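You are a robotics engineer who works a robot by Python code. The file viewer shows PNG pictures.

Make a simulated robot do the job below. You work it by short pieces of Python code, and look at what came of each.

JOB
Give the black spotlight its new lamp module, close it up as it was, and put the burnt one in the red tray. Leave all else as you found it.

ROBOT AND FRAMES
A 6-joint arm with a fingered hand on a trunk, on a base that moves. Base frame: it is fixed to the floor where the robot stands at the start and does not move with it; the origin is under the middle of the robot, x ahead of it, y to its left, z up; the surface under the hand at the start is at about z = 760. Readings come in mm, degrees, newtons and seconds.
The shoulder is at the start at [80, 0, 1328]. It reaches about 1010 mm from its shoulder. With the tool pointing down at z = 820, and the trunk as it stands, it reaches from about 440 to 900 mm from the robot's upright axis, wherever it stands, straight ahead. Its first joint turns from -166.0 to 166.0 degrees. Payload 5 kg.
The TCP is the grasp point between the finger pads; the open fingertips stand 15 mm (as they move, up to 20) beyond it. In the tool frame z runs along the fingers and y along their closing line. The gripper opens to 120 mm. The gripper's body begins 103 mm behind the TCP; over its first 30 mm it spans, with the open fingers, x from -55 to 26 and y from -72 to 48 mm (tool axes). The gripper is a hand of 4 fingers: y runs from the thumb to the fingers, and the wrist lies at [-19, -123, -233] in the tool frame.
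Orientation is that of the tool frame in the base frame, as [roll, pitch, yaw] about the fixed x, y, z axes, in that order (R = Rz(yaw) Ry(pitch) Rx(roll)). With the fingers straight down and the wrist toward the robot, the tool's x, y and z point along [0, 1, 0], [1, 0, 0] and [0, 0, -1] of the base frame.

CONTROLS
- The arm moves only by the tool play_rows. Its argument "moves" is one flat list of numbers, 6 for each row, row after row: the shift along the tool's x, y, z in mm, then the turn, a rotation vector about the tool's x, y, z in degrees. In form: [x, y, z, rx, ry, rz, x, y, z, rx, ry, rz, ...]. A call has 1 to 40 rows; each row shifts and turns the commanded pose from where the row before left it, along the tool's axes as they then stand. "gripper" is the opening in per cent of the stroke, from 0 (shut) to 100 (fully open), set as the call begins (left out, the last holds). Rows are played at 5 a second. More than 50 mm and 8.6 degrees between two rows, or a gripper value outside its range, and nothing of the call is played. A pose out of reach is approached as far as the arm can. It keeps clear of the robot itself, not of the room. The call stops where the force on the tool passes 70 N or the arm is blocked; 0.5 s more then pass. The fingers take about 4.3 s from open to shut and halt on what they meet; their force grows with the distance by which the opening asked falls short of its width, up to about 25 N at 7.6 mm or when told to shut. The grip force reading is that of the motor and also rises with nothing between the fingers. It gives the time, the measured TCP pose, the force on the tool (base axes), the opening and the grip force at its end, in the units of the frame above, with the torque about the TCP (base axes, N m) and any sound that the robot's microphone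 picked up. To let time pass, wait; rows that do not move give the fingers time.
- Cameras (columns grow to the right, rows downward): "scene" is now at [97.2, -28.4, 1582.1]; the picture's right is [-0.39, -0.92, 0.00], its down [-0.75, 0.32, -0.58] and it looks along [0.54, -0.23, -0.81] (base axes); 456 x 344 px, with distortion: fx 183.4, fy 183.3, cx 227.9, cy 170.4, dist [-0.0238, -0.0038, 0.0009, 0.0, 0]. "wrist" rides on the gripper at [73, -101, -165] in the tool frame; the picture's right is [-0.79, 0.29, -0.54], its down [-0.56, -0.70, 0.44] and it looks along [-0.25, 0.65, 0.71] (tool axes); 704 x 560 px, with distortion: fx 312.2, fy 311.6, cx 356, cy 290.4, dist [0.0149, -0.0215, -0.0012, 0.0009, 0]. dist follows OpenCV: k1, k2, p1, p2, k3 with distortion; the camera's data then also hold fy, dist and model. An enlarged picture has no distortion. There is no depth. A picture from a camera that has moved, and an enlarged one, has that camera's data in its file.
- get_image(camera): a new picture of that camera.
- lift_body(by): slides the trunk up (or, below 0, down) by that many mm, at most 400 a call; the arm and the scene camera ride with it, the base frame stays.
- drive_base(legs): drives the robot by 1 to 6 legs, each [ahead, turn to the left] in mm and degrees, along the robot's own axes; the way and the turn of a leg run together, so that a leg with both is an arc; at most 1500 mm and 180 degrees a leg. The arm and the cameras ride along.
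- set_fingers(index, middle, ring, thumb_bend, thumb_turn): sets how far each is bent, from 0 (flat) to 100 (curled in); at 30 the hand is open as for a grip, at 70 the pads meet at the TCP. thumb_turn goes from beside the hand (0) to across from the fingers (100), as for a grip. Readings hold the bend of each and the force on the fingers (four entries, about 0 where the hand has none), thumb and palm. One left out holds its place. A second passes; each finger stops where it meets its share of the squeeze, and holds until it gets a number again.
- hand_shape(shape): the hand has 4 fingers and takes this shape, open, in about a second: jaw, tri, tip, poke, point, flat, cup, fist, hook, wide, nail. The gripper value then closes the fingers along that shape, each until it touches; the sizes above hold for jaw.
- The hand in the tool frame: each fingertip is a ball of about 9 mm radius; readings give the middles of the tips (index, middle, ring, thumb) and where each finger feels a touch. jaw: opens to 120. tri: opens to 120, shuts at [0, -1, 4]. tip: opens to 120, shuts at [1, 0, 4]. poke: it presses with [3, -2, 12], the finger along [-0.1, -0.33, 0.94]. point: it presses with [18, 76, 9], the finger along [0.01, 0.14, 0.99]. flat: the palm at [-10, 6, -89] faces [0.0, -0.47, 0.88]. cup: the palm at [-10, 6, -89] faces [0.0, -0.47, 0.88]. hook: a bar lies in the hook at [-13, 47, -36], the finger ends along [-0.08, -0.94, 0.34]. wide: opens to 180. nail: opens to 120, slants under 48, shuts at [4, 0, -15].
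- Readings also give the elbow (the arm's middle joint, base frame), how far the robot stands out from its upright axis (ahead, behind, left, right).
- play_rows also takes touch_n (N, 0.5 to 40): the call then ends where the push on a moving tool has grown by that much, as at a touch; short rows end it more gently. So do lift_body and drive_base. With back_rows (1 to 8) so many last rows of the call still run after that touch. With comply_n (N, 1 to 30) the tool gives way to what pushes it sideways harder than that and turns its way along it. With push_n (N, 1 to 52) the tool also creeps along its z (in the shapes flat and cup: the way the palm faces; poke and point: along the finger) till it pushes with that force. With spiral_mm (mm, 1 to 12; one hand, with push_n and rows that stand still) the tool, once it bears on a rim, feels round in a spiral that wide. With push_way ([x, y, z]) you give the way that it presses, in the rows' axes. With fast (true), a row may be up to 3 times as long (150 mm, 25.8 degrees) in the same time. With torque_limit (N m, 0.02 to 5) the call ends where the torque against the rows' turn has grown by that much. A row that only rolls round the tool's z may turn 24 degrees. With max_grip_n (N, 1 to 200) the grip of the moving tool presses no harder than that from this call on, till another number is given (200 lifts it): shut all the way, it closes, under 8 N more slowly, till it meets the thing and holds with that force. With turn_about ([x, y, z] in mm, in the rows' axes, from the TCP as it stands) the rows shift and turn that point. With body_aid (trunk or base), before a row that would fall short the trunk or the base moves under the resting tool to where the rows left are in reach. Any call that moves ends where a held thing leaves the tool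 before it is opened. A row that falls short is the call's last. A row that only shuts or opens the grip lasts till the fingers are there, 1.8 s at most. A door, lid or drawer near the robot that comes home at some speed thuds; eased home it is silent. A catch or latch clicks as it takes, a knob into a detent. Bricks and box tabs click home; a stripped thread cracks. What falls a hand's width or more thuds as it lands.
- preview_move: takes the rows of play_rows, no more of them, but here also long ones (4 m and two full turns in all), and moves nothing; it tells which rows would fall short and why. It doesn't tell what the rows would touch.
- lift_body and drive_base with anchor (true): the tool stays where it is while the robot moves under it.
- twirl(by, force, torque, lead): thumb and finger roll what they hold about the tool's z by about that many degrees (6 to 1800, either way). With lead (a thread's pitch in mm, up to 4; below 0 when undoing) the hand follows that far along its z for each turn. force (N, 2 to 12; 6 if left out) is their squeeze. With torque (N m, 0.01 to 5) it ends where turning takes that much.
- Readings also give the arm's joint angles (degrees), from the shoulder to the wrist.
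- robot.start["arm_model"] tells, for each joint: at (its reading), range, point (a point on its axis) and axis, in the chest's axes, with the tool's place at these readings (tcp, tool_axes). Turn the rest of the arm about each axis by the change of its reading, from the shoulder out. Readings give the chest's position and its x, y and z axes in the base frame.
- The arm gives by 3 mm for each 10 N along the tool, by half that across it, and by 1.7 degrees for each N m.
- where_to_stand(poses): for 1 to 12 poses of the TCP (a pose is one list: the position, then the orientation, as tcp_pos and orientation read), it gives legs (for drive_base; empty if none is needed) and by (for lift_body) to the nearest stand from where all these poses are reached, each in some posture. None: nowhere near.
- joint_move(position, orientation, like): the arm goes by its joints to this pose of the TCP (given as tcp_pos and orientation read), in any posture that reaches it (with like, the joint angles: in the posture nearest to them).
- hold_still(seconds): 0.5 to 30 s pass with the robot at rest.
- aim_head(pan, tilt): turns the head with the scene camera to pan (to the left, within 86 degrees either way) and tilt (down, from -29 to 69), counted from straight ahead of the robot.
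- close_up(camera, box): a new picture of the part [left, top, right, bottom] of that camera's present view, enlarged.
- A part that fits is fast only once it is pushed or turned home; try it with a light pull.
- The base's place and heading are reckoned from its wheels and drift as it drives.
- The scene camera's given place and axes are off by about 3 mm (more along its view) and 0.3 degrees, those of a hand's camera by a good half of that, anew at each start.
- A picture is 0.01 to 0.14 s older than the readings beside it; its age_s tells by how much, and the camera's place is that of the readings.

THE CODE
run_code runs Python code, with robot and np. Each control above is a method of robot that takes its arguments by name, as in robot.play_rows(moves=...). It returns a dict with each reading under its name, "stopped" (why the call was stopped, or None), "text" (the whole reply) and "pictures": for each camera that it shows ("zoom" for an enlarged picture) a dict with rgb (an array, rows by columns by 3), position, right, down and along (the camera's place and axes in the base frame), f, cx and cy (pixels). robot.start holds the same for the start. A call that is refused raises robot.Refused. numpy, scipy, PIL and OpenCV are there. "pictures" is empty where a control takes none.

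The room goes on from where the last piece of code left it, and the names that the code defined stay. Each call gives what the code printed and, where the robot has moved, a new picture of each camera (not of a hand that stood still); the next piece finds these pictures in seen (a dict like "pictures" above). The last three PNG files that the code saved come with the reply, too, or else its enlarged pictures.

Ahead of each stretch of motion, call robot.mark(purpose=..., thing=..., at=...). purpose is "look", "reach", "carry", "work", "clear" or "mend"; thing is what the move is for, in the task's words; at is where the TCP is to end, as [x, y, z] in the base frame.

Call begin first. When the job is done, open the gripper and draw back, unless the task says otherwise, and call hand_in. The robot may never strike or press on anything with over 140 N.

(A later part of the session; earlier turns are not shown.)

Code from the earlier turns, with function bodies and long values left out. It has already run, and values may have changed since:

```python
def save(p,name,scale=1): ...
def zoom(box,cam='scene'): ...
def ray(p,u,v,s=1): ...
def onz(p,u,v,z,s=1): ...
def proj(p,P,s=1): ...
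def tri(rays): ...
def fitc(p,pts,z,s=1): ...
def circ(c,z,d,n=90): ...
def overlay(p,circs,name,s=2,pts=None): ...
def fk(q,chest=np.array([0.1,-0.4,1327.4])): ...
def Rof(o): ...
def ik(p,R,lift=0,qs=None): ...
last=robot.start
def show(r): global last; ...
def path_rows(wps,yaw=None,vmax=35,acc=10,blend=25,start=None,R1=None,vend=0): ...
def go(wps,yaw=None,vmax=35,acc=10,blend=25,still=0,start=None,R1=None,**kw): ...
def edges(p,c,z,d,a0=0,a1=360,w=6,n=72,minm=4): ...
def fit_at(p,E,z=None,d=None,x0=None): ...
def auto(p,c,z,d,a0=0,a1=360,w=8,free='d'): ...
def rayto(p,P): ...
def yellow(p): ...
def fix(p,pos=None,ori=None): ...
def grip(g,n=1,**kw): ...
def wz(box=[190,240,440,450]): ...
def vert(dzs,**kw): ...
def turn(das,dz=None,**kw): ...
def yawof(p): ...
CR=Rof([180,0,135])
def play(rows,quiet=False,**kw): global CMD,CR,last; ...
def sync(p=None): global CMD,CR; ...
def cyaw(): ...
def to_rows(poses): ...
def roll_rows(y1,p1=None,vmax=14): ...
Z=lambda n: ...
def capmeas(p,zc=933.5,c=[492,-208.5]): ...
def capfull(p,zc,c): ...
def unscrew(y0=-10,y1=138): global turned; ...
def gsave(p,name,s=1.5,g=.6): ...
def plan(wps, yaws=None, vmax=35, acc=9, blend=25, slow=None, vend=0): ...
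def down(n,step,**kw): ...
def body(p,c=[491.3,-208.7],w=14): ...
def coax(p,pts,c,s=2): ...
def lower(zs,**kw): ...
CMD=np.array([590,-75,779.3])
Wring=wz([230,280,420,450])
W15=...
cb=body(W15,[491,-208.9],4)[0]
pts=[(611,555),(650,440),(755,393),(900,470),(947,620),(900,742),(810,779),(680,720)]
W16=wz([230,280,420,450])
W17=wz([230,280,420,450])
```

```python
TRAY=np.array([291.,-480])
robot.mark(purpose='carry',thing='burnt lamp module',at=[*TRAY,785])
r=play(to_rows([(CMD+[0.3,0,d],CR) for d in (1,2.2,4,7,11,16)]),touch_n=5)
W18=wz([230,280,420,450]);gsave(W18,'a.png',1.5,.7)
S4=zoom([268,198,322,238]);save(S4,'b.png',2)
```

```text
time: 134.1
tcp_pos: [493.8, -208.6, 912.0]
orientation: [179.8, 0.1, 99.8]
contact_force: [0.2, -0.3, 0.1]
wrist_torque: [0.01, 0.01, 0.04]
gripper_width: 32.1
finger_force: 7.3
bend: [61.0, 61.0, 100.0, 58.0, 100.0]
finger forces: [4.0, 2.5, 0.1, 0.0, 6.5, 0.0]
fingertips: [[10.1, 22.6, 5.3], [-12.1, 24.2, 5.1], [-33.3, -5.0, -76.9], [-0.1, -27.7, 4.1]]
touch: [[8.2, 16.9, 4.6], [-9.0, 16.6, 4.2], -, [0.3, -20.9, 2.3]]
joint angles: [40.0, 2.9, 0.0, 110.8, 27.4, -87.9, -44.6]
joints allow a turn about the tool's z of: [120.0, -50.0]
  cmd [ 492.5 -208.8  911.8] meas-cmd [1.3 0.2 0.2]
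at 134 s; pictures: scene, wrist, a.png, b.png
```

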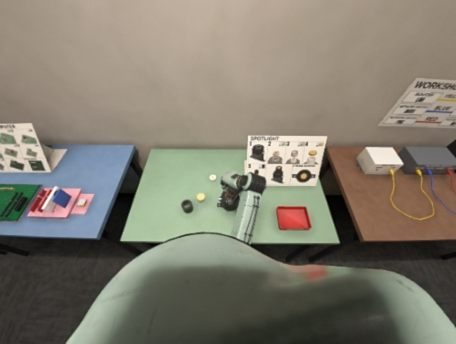

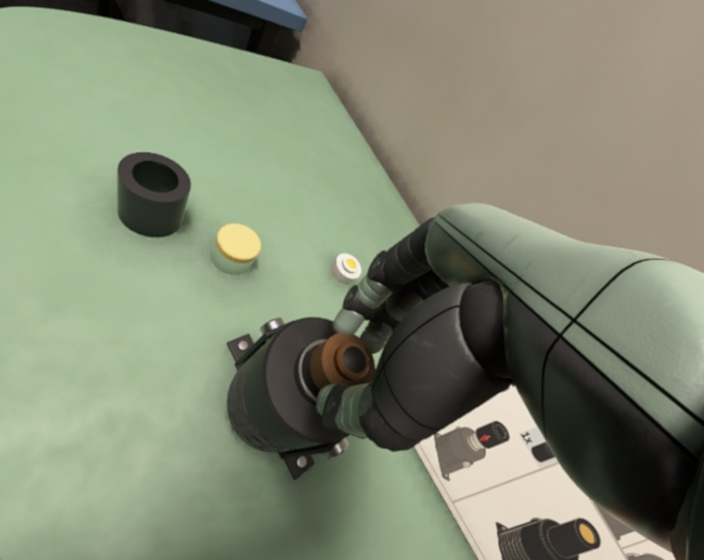

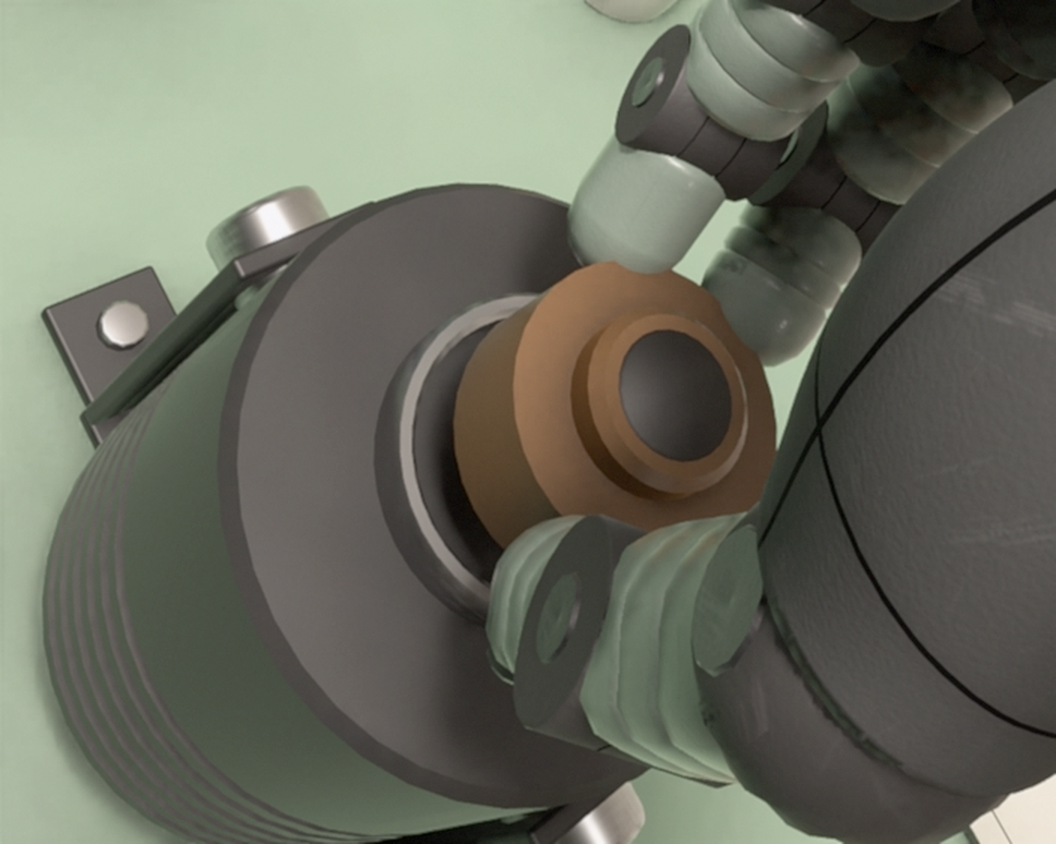

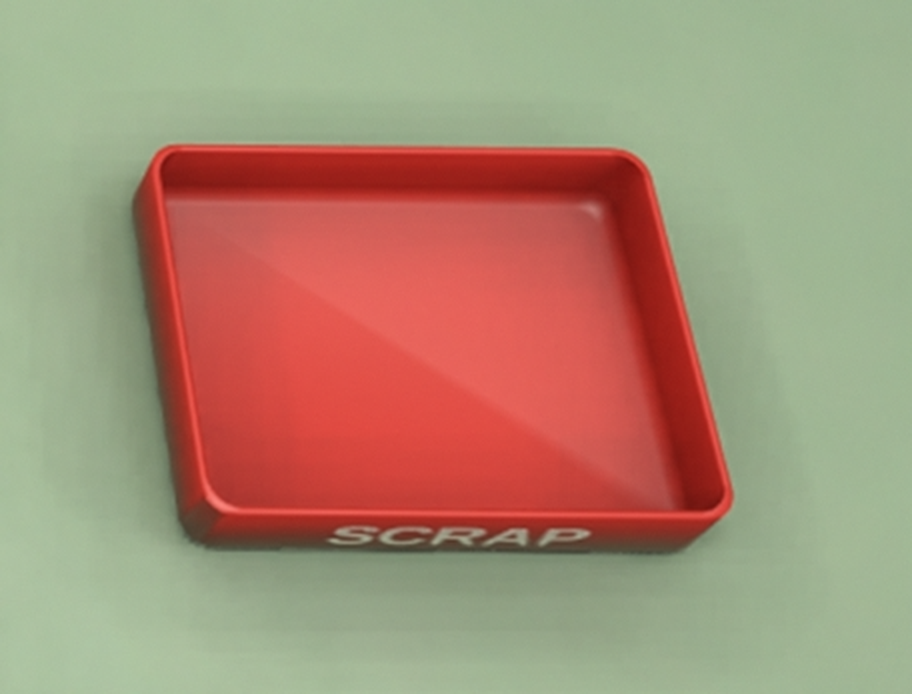

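```python
cs=np.array([onz(S4,*q,790,2) for q in [(152,146),(640,150),(738,516),(203,513)]]);print(cs,cs.mean(0),onz(S4,440,552,759,2),onz(S4,440,514,790,2))
TRAY=cs.mean(0)[:2]+[-4,1]
rows=plan([[492.5,-208.8,940],[*TRAY,915],[*TRAY,796]],[100,42,40],blend=[(20,40),(110,70)],vmax=38,acc=8)
print(len(rows),robot.preview_move(moves=[float(x) for x in rows.ravel()])['text'])
robot.mark(purpose='carry',thing='burnt lamp module',at=[*TRAY,785])
r=play(rows)
S5=zoom([216,182,244,206]);save(S5,'b.png',2)
```

```text
[[ 379.18 -435.27  790.  ]
 [ 316.66 -579.48  790.  ]
 [ 207.69 -533.14  790.  ]
 [ 270.97 -385.88  790.  ]] [ 293.63 -483.44  790.  ] [ 238.13 -458.69  759.  ] [ 243.02 -451.19  790.  ]
17 every row is in reach
fingertips at the last pose, as now bent (base frame): [[314.0, -493.0, 792.0], [297.0, -509.0, 793.0], [262.0, -500.0, 874.0], [273.0, -461.0, 793.0]]
time: 138.1
tcp_pos: [291.8, -481.5, 797.5]
orientation: [-179.9, 0.1, 40.0]
contact_force: [0.4, -0.6, 0.5]
wrist_torque: [0.03, 0.01, 0.01]
gripper_width: 32.4
finger_force: 6.8
bend: [61.0, 60.0, 100.0, 58.0, 100.0]
finger forces: [3.8, 2.6, 0.0, 0.0, 6.6, 0.0]
fingertips: [[10.1, 22.6, 5.3], [-12.1, 24.2, 5.1], [-33.3, -5.0, -76.9], [0.3, -28.0, 2.8]]
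touch: [[8.2, 17.0, 5.3], [-9.7, 16.6, 3.8], -, [-0.1, -20.3, 3.1]]
joint angles: [73.6, 5.3, 0.0, 88.6, 16.0, -60.3, -27.4]
joints allow a turn about the tool's z of: [160.0, -110.0]
  cmd [ 289.63 -482.44  796.  ] meas-cmd [2.17 0.94 1.5 ]
at 138 s; pictures: scene, wrist, b.png
```

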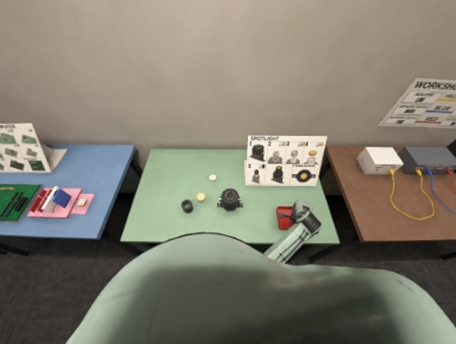

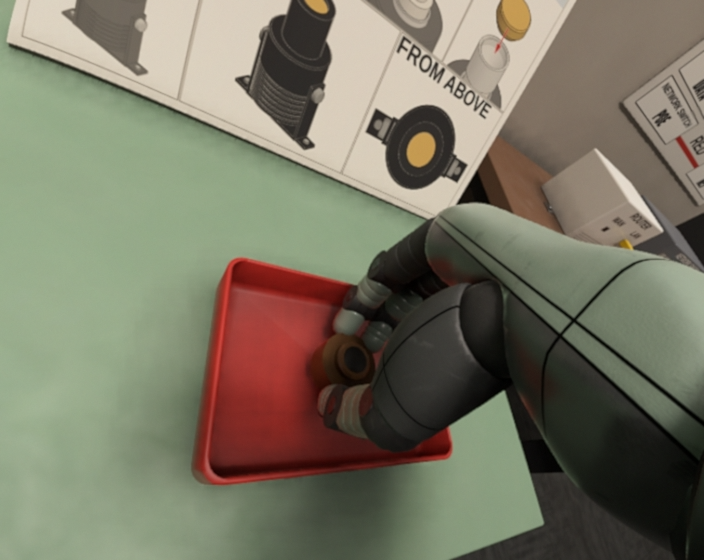

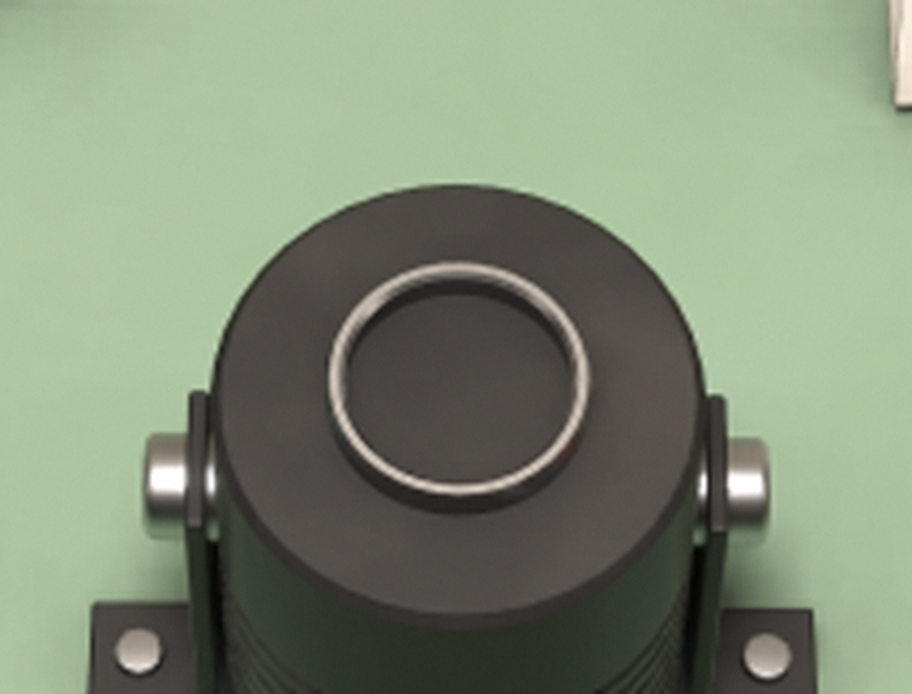

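```python
r=lower([793,790,787.5,785.7,784,782.4,780.8,779.2,777.6],touch_n=2)
```

```text
time: 140.0
tcp_pos: [291.3, -482.5, 784.1]
orientation: [-179.9, 0.1, 40.0]
contact_force: [0.0, -0.1, 0.7]
wrist_torque: [-0.05, 0.01, 0.02]
gripper_width: 32.4
finger_force: 7.4
shape: tri
bend: [60.0, 60.0, 100.0, 57.0, 100.0]
finger forces: [4.4, 2.4, 0.1, 0.0, 6.5, 0.0]
fingertips: [[10.1, 22.6, 5.3], [-11.7, 23.8, 5.5], [-33.3, -5.0, -76.9], [0.3, -28.0, 2.8]]
touch: [[7.8, 16.7, 5.0], [-9.0, 17.5, 5.7], -, [-1.0, -20.2, 3.1]]
joint angles: [73.6, 5.4, 0.0, 86.3, 16.3, -58.2, -28.0]
elbow: [100.1, -73.6, 1045.7]
joints allow a turn about the tool's z of: [150.0, -100.0]
trunk travel left (down, up): [-727.0, 113.0]
robot x, y, heading: [1.6, -2.1, 0.1]
stands out: [346.0, 296.0, 338.0, 551.0]
chest position: [-0.3, -0.9, 1447.9]
chest axes: [[1.0, 0.0, 0.0], [0.0, 1.0, 0.0001], [0.0, -0.0001, 1.0]]
head pan, tilt: [-22.9, 54.3]
stopped in row 7: the force on the tool changed by as much as was asked; the commanded pose now lies on the row's line, as far along as the tool got
  cmd [ 289.63 -482.44  777.6 ] meas-cmd [ 1.67 -0.06  6.5 ] STOPPED
at 140 s; pictures: scene, wrist
```

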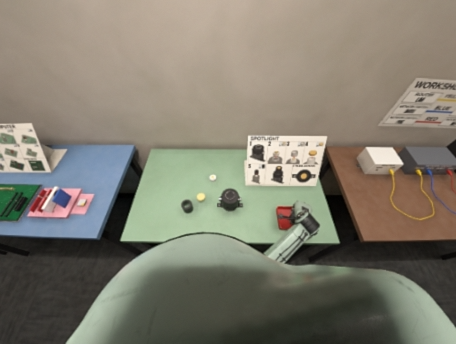

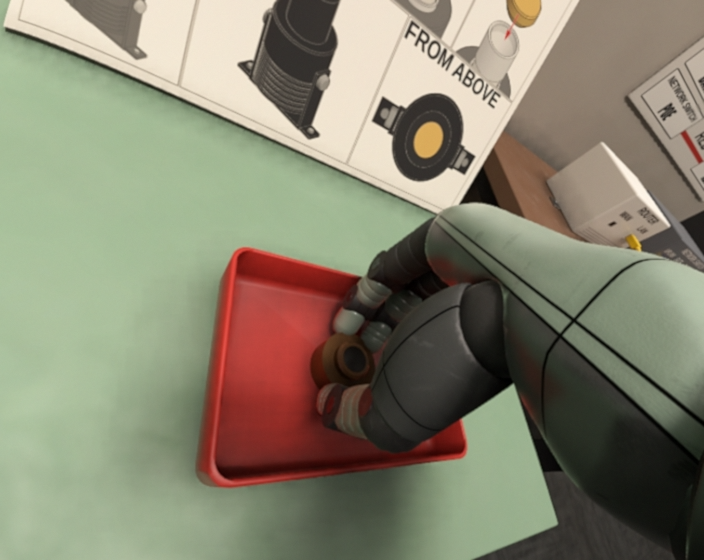

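```python
CMD=np.array([*CMD[:2],784.0])
robot.mark(purpose='clear',thing='burnt lamp module',at=[*TRAY,840])
play(Z(3),gripper=46,quiet=True)
NEW=np.array([692.5,-182.3])
if last['gripper_width']>50:
    rows=plan([[*CMD[:2],900],[490,-205,965],[*NEW,910],[*NEW,812]],[42,80,100,100],blend=[(70,90),(110,90),(90,60)],vmax=42,acc=9)
    print(len(rows),robot.preview_move(moves=[float(x) for x in rows.ravel()])['text'])
    robot.mark(purpose='reach',thing='new lamp module',at=[*NEW,782])
    r=play(rows,gripper=49)
    W19=wz([230,280,420,450]);gsave(W19,'a.png',1.5,.9);print(auto(W19,[691.3,-182.3],779.7,40,w=12),auto(W19,[691.3,-182.3],779.7,40,w=12,free='z'))
    save(zoom([268,198,322,238]),'b.png',1.5)
```

```text
time: 141.8|tcp_pos: [291.1, -482.5, 783.9]|orientation: [-179.9, 0.1, 40.0]|contact_force: [-0.4, -0.1, -0.2]|mean force: [0.04, 0.07, 0.1]|wrist_torque: [0.02, -0.01, -0.02]|gripper_width: 54.6|finger_force: 0.0|finger forces: [0.4, 0.1, 0.0, 0.1, 0.0, 0.1]
  cmd [ 289.63 -482.44  784.  ] meas-cmd [ 1.47 -0.06 -0.1 ] 
22 every row is in reach
fingertips at the last pose, as now bent (base frame): [[727.0, -165.0, 807.0], [732.0, -187.0, 807.0], [691.0, -215.0, 878.0], [656.0, -188.0, 809.0]]
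time: 146.6
tcp_pos: [693.8, -181.5, 811.4]
orientation: [-179.8, 0.2, 100.0]
contact_force: [-0.6, 0.4, 0.6]
wrist_torque: [0.0, 0.02, -0.05]
gripper_width: 59.5
finger_force: 0.1
bend: [50.0, 50.0, 95.0, 50.0, 100.0]
finger forces: [0.0, 0.0, 0.0, 0.0, 0.0, 0.0]
fingertips: [[11.2, 38.1, 4.1], [-11.2, 38.5, 3.3], [-33.6, -8.3, -65.0], [0.2, -40.7, 3.4]]
joint angles: [24.1, 24.7, 0.0, 63.6, 23.0, -58.6, -41.0]
joints allow a turn about the tool's z of: [110.0, -40.0]
  cmd [ 692.5 -182.3  812. ] meas-cmd [ 1.3  0.8 -0.6] 
Traceback (most recent call last):
  File "code44", line 10, in <module>
    W19=wz([230,280,420,450]);gsave(W19,'a.png',1.5,.9);print(auto(W19,[691.3,-182.3],779.7,40,w=12),auto(W19,[691.3,-182.3],779.7,40,w=12,free='z'))
                                                              ~~~~^^^^^^^^^^^^^^^^^^^^^^^^^^^^^^^^^^
  File "code8", line 25, in auto
    if free=='d': x,e,n=fit_at(p,E,z=z,x0=[*c,d]);c=x[:2];d=x[2]
                        ~~~~~~^^^^^^^^^^^^^^^^^^^
  File "code8", line 16, in fit_at
    Rr=[ray(p,*e) for e in E];o=Rr[0][0];Dd=np.array([r[1] for r in Rr])
                                ~~^^^
IndexError: list index out of range
at 147 s; pictures: scene, wrist, a.png
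```

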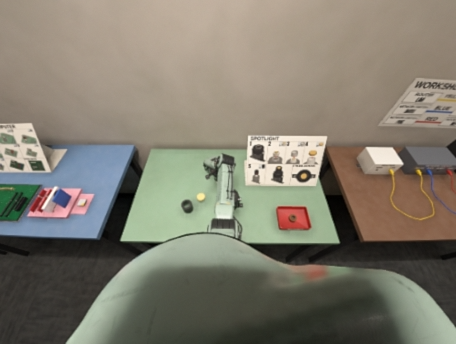

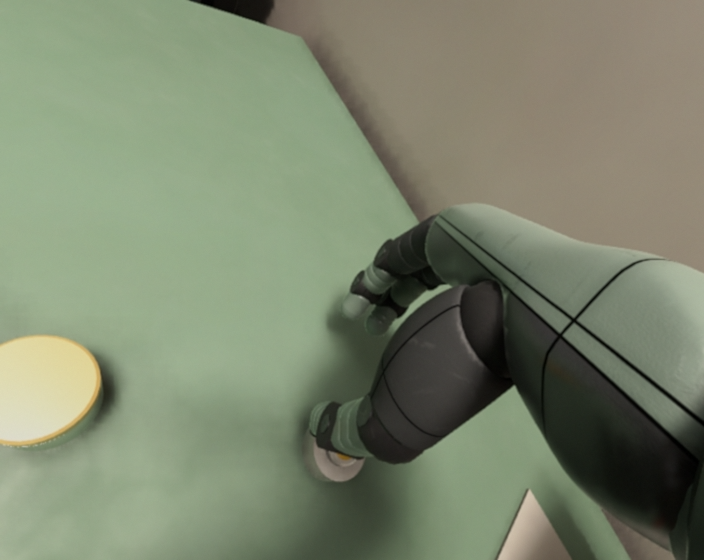

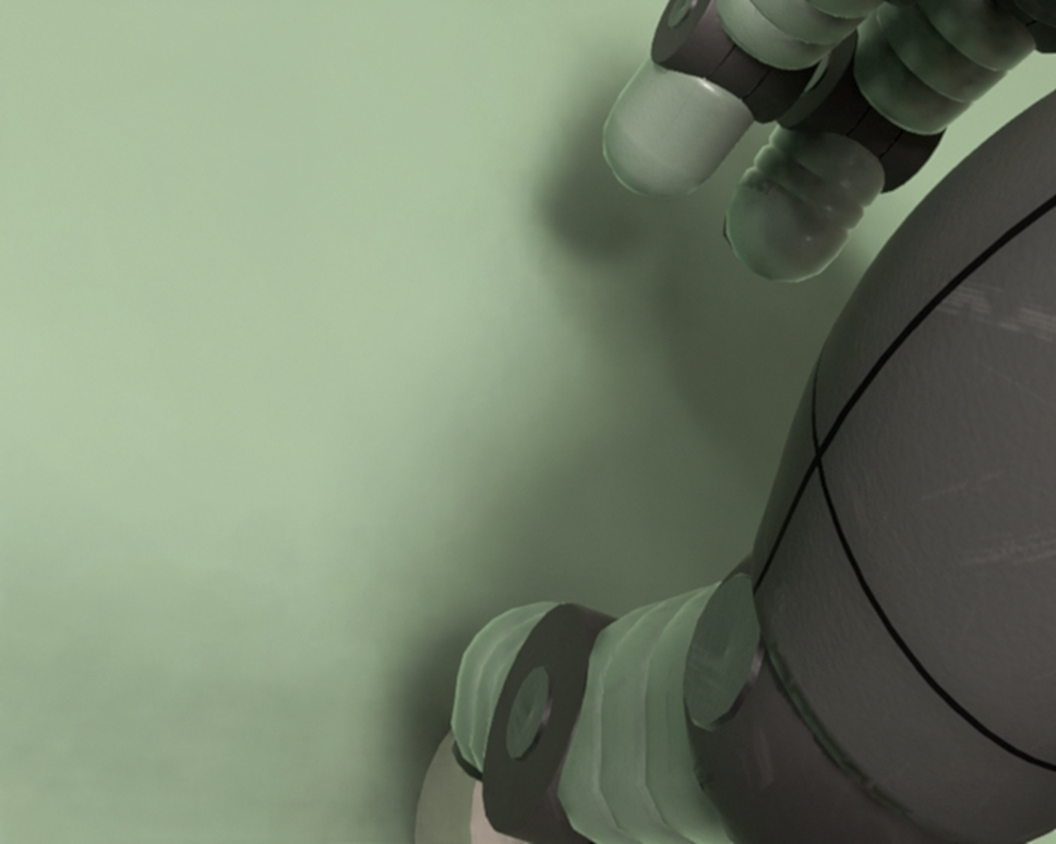

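```python
Wn=wz([285,405,390,495]);gsave(Wn,'a.png',1.5,.8)
F=fix(robot.get_image(camera='wrist')['pictures']['wrist'])
print(onz(F,343,455,785),F['given'],F['position'],proj(F,[691.3,-182.3,785]))
print('ring',onz(F,35,392,795.7))
S6=zoom([170,150,260,220]);save(S6,'b.png',2.5)
print(last['text'])
for nm,p in (('W17',W17),('W15',W15)): print(nm,proj(p,[691.3,-182.3,785]))
import os;print(sorted(os.listdir('.'))[-30:])
```

```text
[ 651.94 -217.69  785.  ] [ 579.9 -126.9  975.7] [ 581.73 -126.55  976.5 ] [[331.52 371.3 ]]
ring [587.51 -76.24 795.7 ]
time: 146.6
tcp_pos: [693.8, -181.5, 811.4]
orientation: [-179.8, 0.2, 100.0]
contact_force: [-0.6, 0.4, 0.6]
wrist_torque: [0.0, 0.02, -0.05]
gripper_width: 59.5
finger_force: 0.1
shape: tri
bend: [50.0, 50.0, 95.0, 50.0, 100.0]
finger forces: [0.0, 0.0, 0.0, 0.0, 0.0, 0.0]
fingertips: [[11.2, 38.1, 4.1], [-11.2, 38.5, 3.3], [-33.6, -8.3, -65.0], [0.2, -40.7, 3.4]]
joint angles: [24.1, 24.7, 0.0, 63.6, 23.0, -58.6, -41.0]
elbow: [268.7, -79.9, 1091.8]
joints allow a turn about the tool's z of: [110.0, -40.0]
trunk travel left (down, up): [-727.0, 113.0]
robot x, y, heading: [1.6, -2.1, 0.1]
stands out: [777.0, 296.0, 338.0, 338.0]
chest position: [-0.3, -0.8, 1447.9]
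chest axes: [[1.0, 0.0, 0.0], [0.0, 1.0, 0.0001], [0.0, -0.0001, 1.0]]
head pan, tilt: [-22.9, 54.3]
W17 [[453.77 -67.51]]
W15 [[435.99 -51.88]]
['.link', '.mark', '.new', '.shown', 'a.png', 'b.png', 'c.png', 'now.json', 'pics', 'printed.txt']
at 147 s; pictures: a.png, b.png
```

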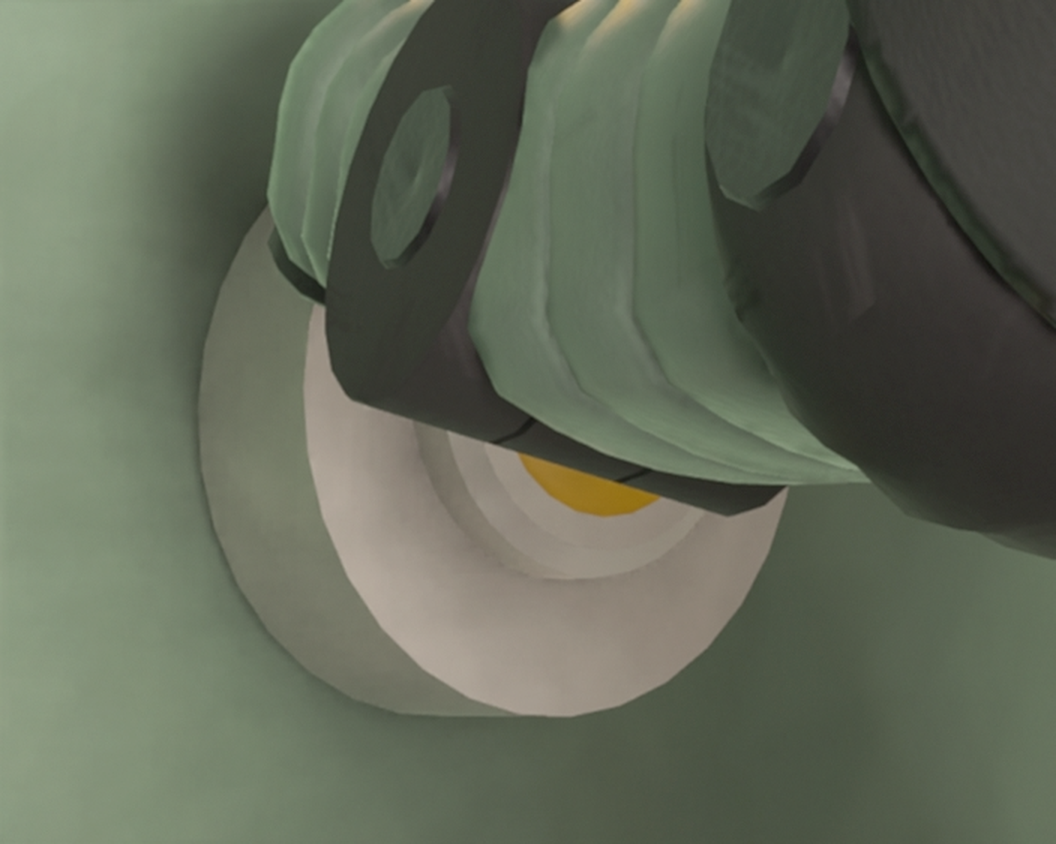

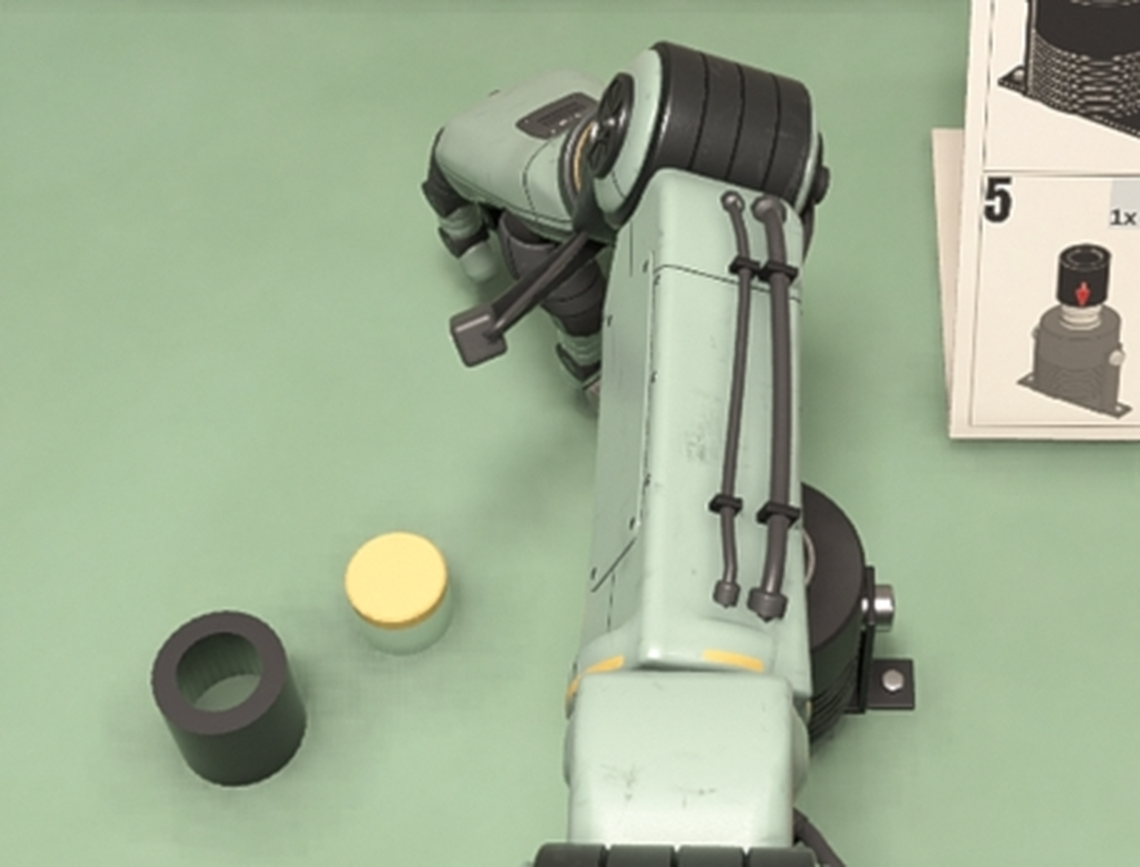

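```python
pts=[(304,385),(312,460),(348,575),(425,670),(520,713),(620,707),(712,645),(768,555),(786,490)]
print(fitc(Wn,pts,779.7,1.5))
print(fitc(Wn,[(199,410),(215,305),(240,240),(213,525),(268,632),(352,697),(400,712)],761.7,1.5))
c=fitc(Wn,pts,779.7,1.5)[0];an=auto(Wn,c,779.7,40,95,275,w=5);print(an)
Wn2=wz([285,405,390,495]);print(auto(Wn2,c,779.7,40,95,275,w=5))
save(zoom([110,125,350,255]),'a.png',2.5)
save(zoom([268,198,322,238]),'b.png',1.5)
```

```text
(array([ 657.48, -216.27]), np.float64(39.849918556033586), np.float64(0.07992066230239828))
(array([ 658.14, -216.6 ]), np.float64(40.39931299144135), np.float64(0.07834247202673764))
(array([ 657.56, -216.13]), 779.7, 39.98, 0.025, 71)
(array([ 657.56, -216.13]), 779.7, 39.98, 0.025, 71)
at 147 s; pictures: a.png, b.png
```

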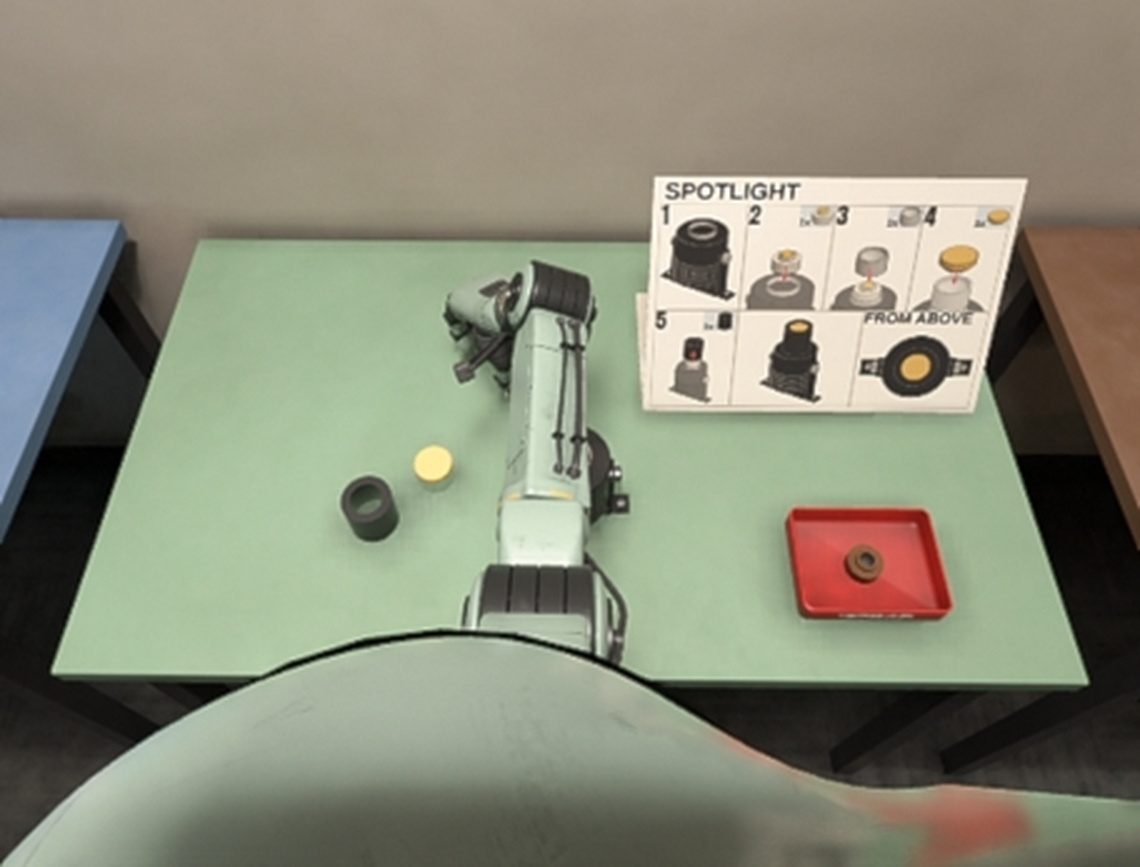

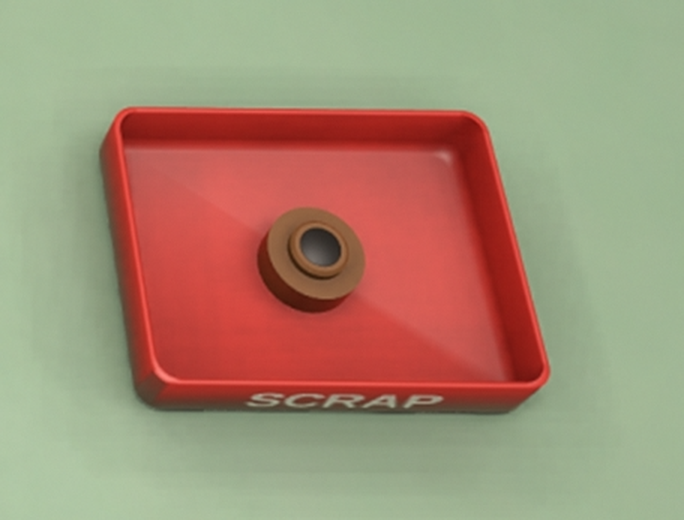

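```python
NEW=np.array([659.2,-216.4])
robot.mark(purpose='reach',thing='new lamp module',at=[*NEW,781.3])
r=play(plan([[*NEW,812],[*NEW,781.3]],blend=[(14,14)],vmax=18,acc=5))
W20=wz([280,300,410,430]);gsave(W20,'a.png',1.5,.8)
try: print(auto(W20,[657.7,-216.2],779.7,40,-30,170,w=14))
except Exception as e: print(e)
```

```text
time: 148.5
tcp_pos: [660.1, -216.3, 781.4]
orientation: [-179.8, 0.2, 100.0]
contact_force: [-0.7, 0.0, 0.8]
wrist_torque: [0.0, 0.03, 0.0]
gripper_width: 59.5
finger_force: 0.0
bend: [50.0, 50.0, 95.0, 50.0, 100.0]
finger forces: [0.0, 0.0, 0.1, 0.0, 0.1, 0.1]
fingertips: [[11.2, 38.1, 4.1], [-11.2, 38.5, 3.3], [-33.6, -8.3, -65.0], [0.2, -40.7, 3.4]]
joint angles: [28.9, 23.1, 0.0, 60.8, 26.6, -56.7, -48.3]
joints allow a turn about the tool's z of: [120.0, -40.0]
  cmd [ 659.2 -216.4  781.3] meas-cmd [0.9 0.1 0.1] 
(array([ 657.3 , -216.07]), 779.7, 39.58, 0.023, 7)
at 149 s; pictures: scene, wrist, a.png
```

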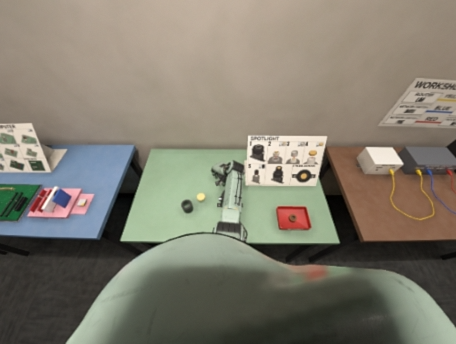

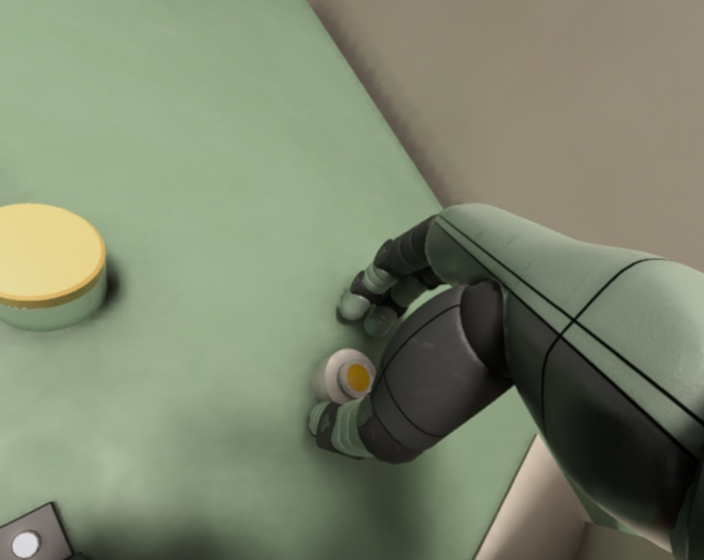

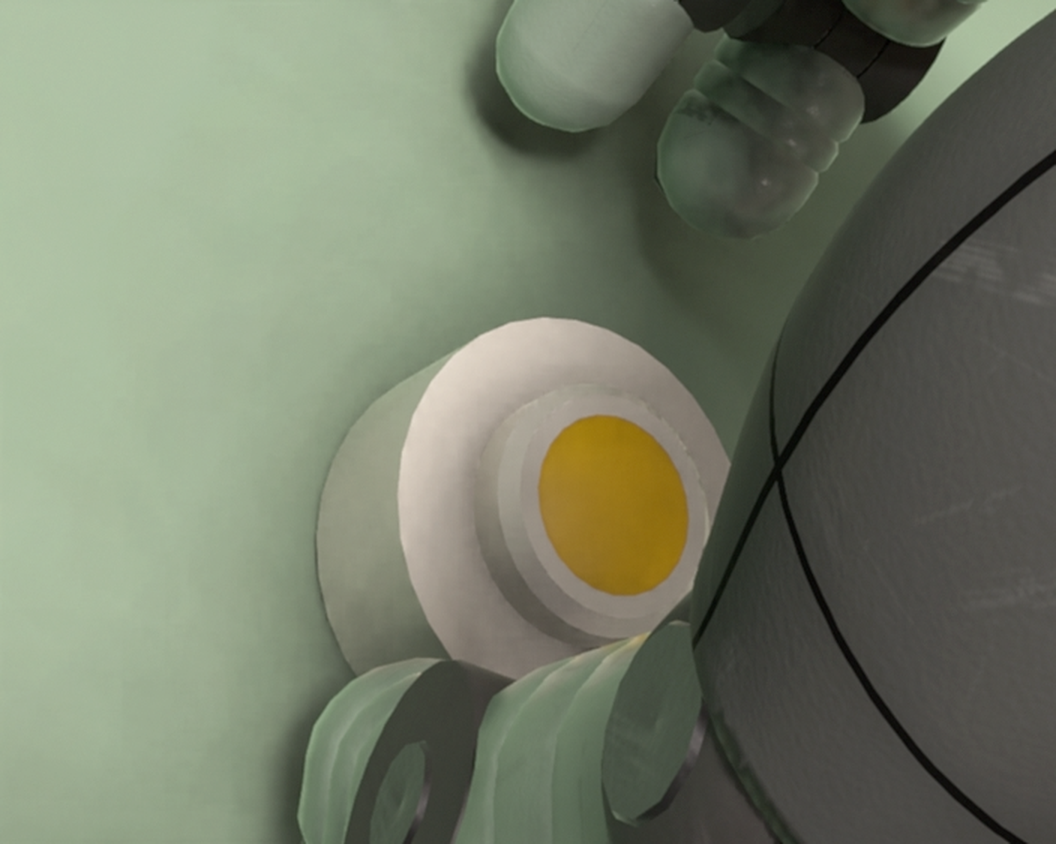

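```python
pts=[(398,490),(412,415),(450,355),(548,317),(640,345),(700,410),(728,458),(410,580),(445,650)]
c=fitc(W20,pts,779.7,1.5);print(c,auto(W20,c[0],779.7,40,-50,170,w=5))
print(fitc(W20,[(316,540),(332,462),(370,405),(328,620),(355,672)],761.7,1.5),onz(W20,614,505,785.3,1.5))
```

```text
(array([ 649.03, -224.75]), np.float64(40.24927410311411), np.float64(0.11911097524977024)) (array([ 649.  , -224.88]), 779.7, 40.23, 0.037, 69)
(array([ 649.45, -224.76]), np.float64(39.61787876853067), np.float64(0.05772950837272903)) [ 649.07 -225.05  785.3 ]
at 149 s; pictures: none, as the robot has not moved
```

```python
r=show(robot.hold_still(seconds=0.7))
W21=wz([280,300,410,430]);an=auto(W21,[649,-224.9],779.7,40,-50,170,w=10);print(an)
```

```text
time: 149.2
tcp_pos: [659.9, -216.0, 781.4]
orientation: [-179.8, 0.3, 100.0]
contact_force: [-0.1, 0.4, -0.2]
mean force: [-0.13, -0.18, 0.1]
wrist_torque: [-0.01, 0.0, -0.03]
gripper_width: 59.5
finger_force: 0.0
bend: [50.0, 50.0, 95.0, 50.0, 100.0]
finger forces: [0.1, 0.0, 0.1, 0.0, 0.0, 0.0]
fingertips: [[11.2, 38.1, 4.1], [-11.2, 38.5, 3.3], [-33.6, -8.3, -65.0], [0.2, -40.7, 3.4]]
joint angles: [28.9, 23.1, 0.0, 60.9, 26.6, -56.7, -48.3]
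(array([ 648.96, -224.97]), 779.7, 40.3, 0.037, 68)
at 149 s; pictures: scene, wrist, 162_zoom.png
```

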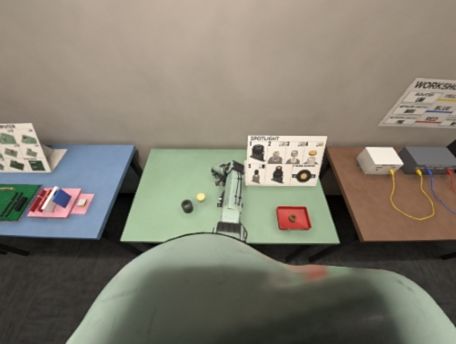

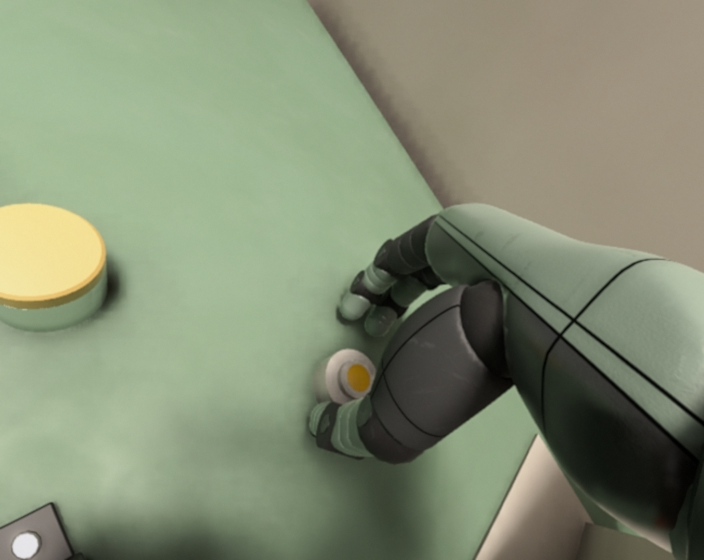

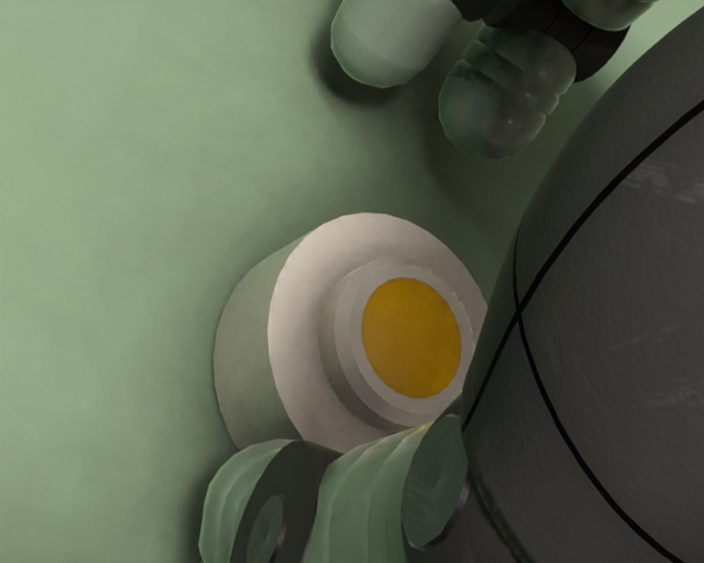

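```python
NEW=np.array([650.6,-224.8])
robot.mark(purpose='reach',thing='new lamp module',at=[*NEW,781.2])
r=play(plan([[*NEW,781.2]],vmax=8,acc=4),gripper=45,quiet=True)
W21=wz([280,300,410,430]);an=auto(W21,[649,-224.9],779.7,40,-50,170,w=12);print(an)
off=an[0]-np.array(last['tcp_pos'][:2])+[2.4,0.4];print(off)
if np.linalg.norm(off)<2 and an[4]>40 and abs(last['tcp_pos'][2]-781.2)<1.1:
    r=play(Z(4),gripper=0,max_grip_n=7)
    W22=wz([280,300,410,430]);gsave(W22,'a.png',1.5,.8);print(auto(W22,an[0],779.7,40,-50,170,w=10))
```

```text
time: 150.3|tcp_pos: [651.7, -224.8, 781.3]|orientation: [-179.8, 0.2, 100.0]|contact_force: [0.1, 0.2, 0.5]|wrist_torque: [0.01, 0.02, 0.0]|gripper_width: 53.6|finger_force: 0.1|finger forces: [0.0, 0.0, 0.0, 0.1, 0.1, 0.0]
  cmd [ 650.6 -224.8  781.2] meas-cmd [ 1.1 -0.   0.1] 
(array([ 650.04, -225.82]), 779.7, 40.29, 0.038, 72)
[ 0.74 -0.62]
time: 152.6
tcp_pos: [652.1, -224.9, 781.6]
orientation: [-179.8, 0.3, 100.0]
contact_force: [-0.3, 0.0, -0.1]
mean force: [0.0, -0.14, 0.04]
wrist_torque: [-0.01, -0.03, 0.0]
gripper_width: 32.2
finger_force: 7.1
bend: [60.0, 60.0, 100.0, 58.0, 100.0]
finger forces: [3.5, 3.2, 0.0, 0.1, 6.6, 0.1]
fingertips: [[11.3, 23.7, 5.1], [-10.1, 24.0, 5.2], [-32.9, -7.2, -75.3], [0.0, -28.3, 3.0]]
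touch: [[8.7, 17.1, 5.4], [-8.7, 16.7, 5.0], -, [0.2, -19.6, 3.0]]
joint angles: [30.2, 22.4, 0.0, 61.9, 27.1, -57.6, -49.4]
joints allow a turn about the tool's z of: [120.0, -40.0]
  cmd [ 650.6 -224.8  781.2] meas-cmd [ 1.5 -0.1  0.4] 
(array([ 649.81, -225.83]), 779.7, 40.11, 0.037, 59)
at 153 s; pictures: scene, wrist, a.png
```

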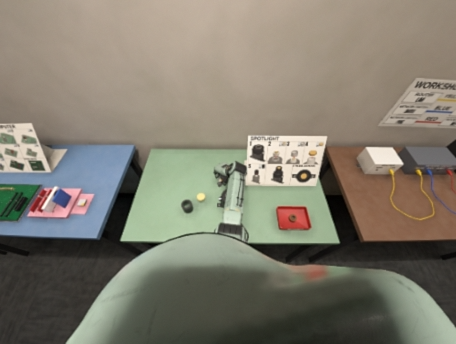

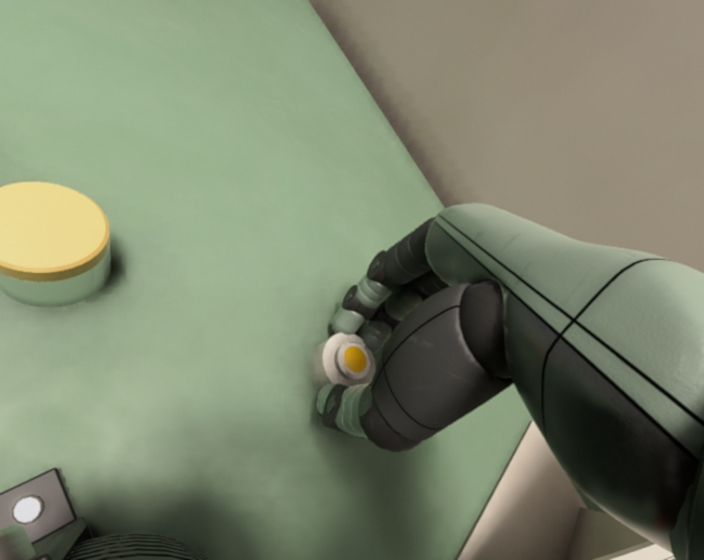

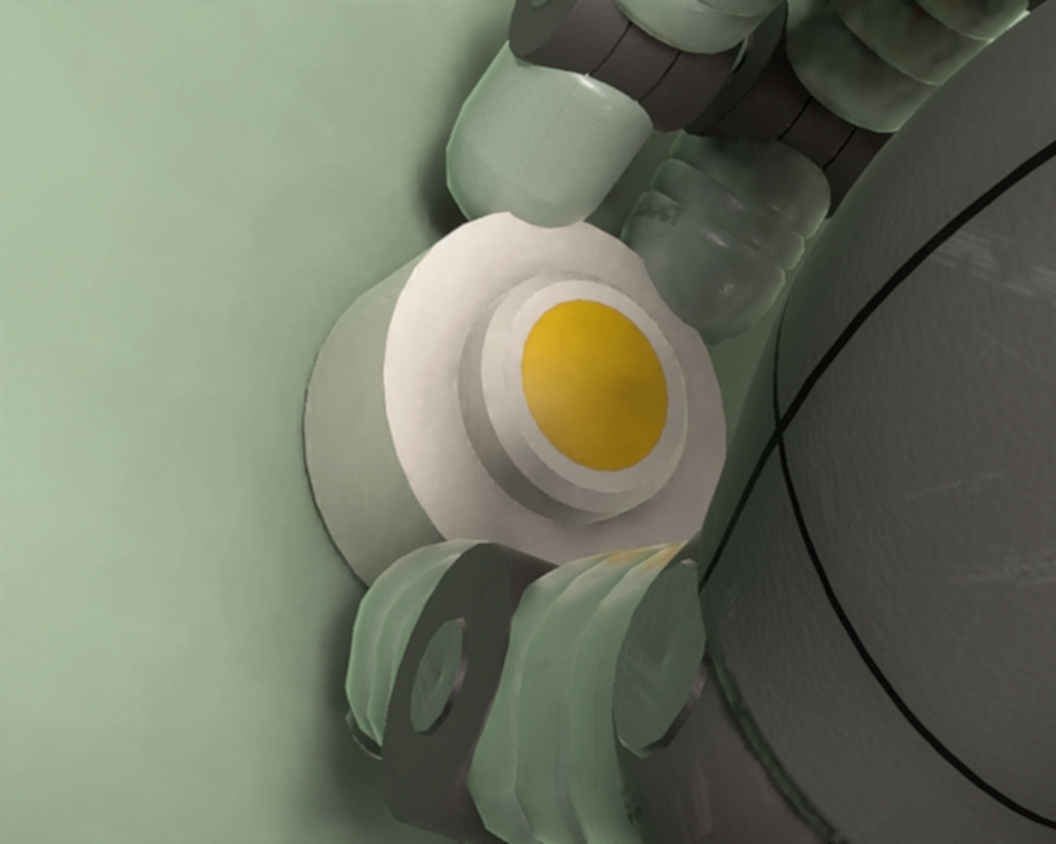

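```python
robot.mark(purpose='carry',thing='new lamp module',at=[492.5,-207.9,896.5])
r=play(plan([[*NEW,942],[492.5,-207.9,942],[492.5,-207.9,910]],blend=[(75,65),(50,26)],vmax=32,acc=7))
W23=wz([230,280,420,450]);gsave(W23,'a.png',2,.7)
def rel_module(p):
    cb,b=body(p,[491,-208.7],8);t=p['tcp']
    m=auto(p,t[:2]+[-2.3,-.9],t[2]-1.9,40.1,30,170,w=6);E=np.r_[edges(p,*m[:3],45,170,w=3),edges(p,*m[:3],-100,-40,w=3,n=30)]
    x=fit_at(p,E,z=t[2]-1.9,x0=[*m[0],40])
    u=auto(p,x[0][:2],t[2]-19.9,40.1,75,165,w=5);xu=fit_at(p,edges(p,*u[:3],75,165,w=3),z=t[2]-19.9,d=40.1,x0=m[0])
    print('body',cb,b,'\ntop',x,'bottom',xu,'\noffset top',x[0][:2]-cb,'bottom',xu[0]-cb)
rel_module(W23)
```

```text
time: 156.0
tcp_pos: [493.9, -207.5, 908.7]
orientation: [-179.8, 0.2, 100.0]
contact_force: [-0.5, -0.4, -0.2]
wrist_torque: [-0.01, 0.03, 0.01]
gripper_width: 32.2
finger_force: 6.8
bend: [60.0, 60.0, 100.0, 58.0, 100.0]
finger forces: [3.5, 3.1, 0.1, 0.0, 6.5, 0.0]
fingertips: [[11.3, 23.7, 5.1], [-10.1, 24.0, 5.2], [-33.3, -5.2, -77.0], [0.0, -28.3, 3.0]]
touch: [[8.7, 17.8, 5.2], [-8.4, 16.9, 4.4], -, [-0.4, -20.0, 2.9]]
joint angles: [39.8, 2.7, 0.0, 110.7, 27.2, -87.8, -44.6]
joints allow a turn about the tool's z of: [120.0, -50.0]
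  cmd [ 492.5 -207.9  910. ] meas-cmd [ 1.4  0.4 -1.3] 
body [ 491.87 -208.83] (array([ 491.74, -208.73]), 876.5, 85.93, 0.044, 72) 
top (array([ 491.66, -208.29,   39.97]), np.float64(0.056295728675124224), 101) bottom (array([ 491.94, -208.55]), np.float64(0.013016626220972327), 72) 
offset top [-0.21  0.54] bottom [0.07 0.27]
at 156 s; pictures: scene, wrist, a.png
```

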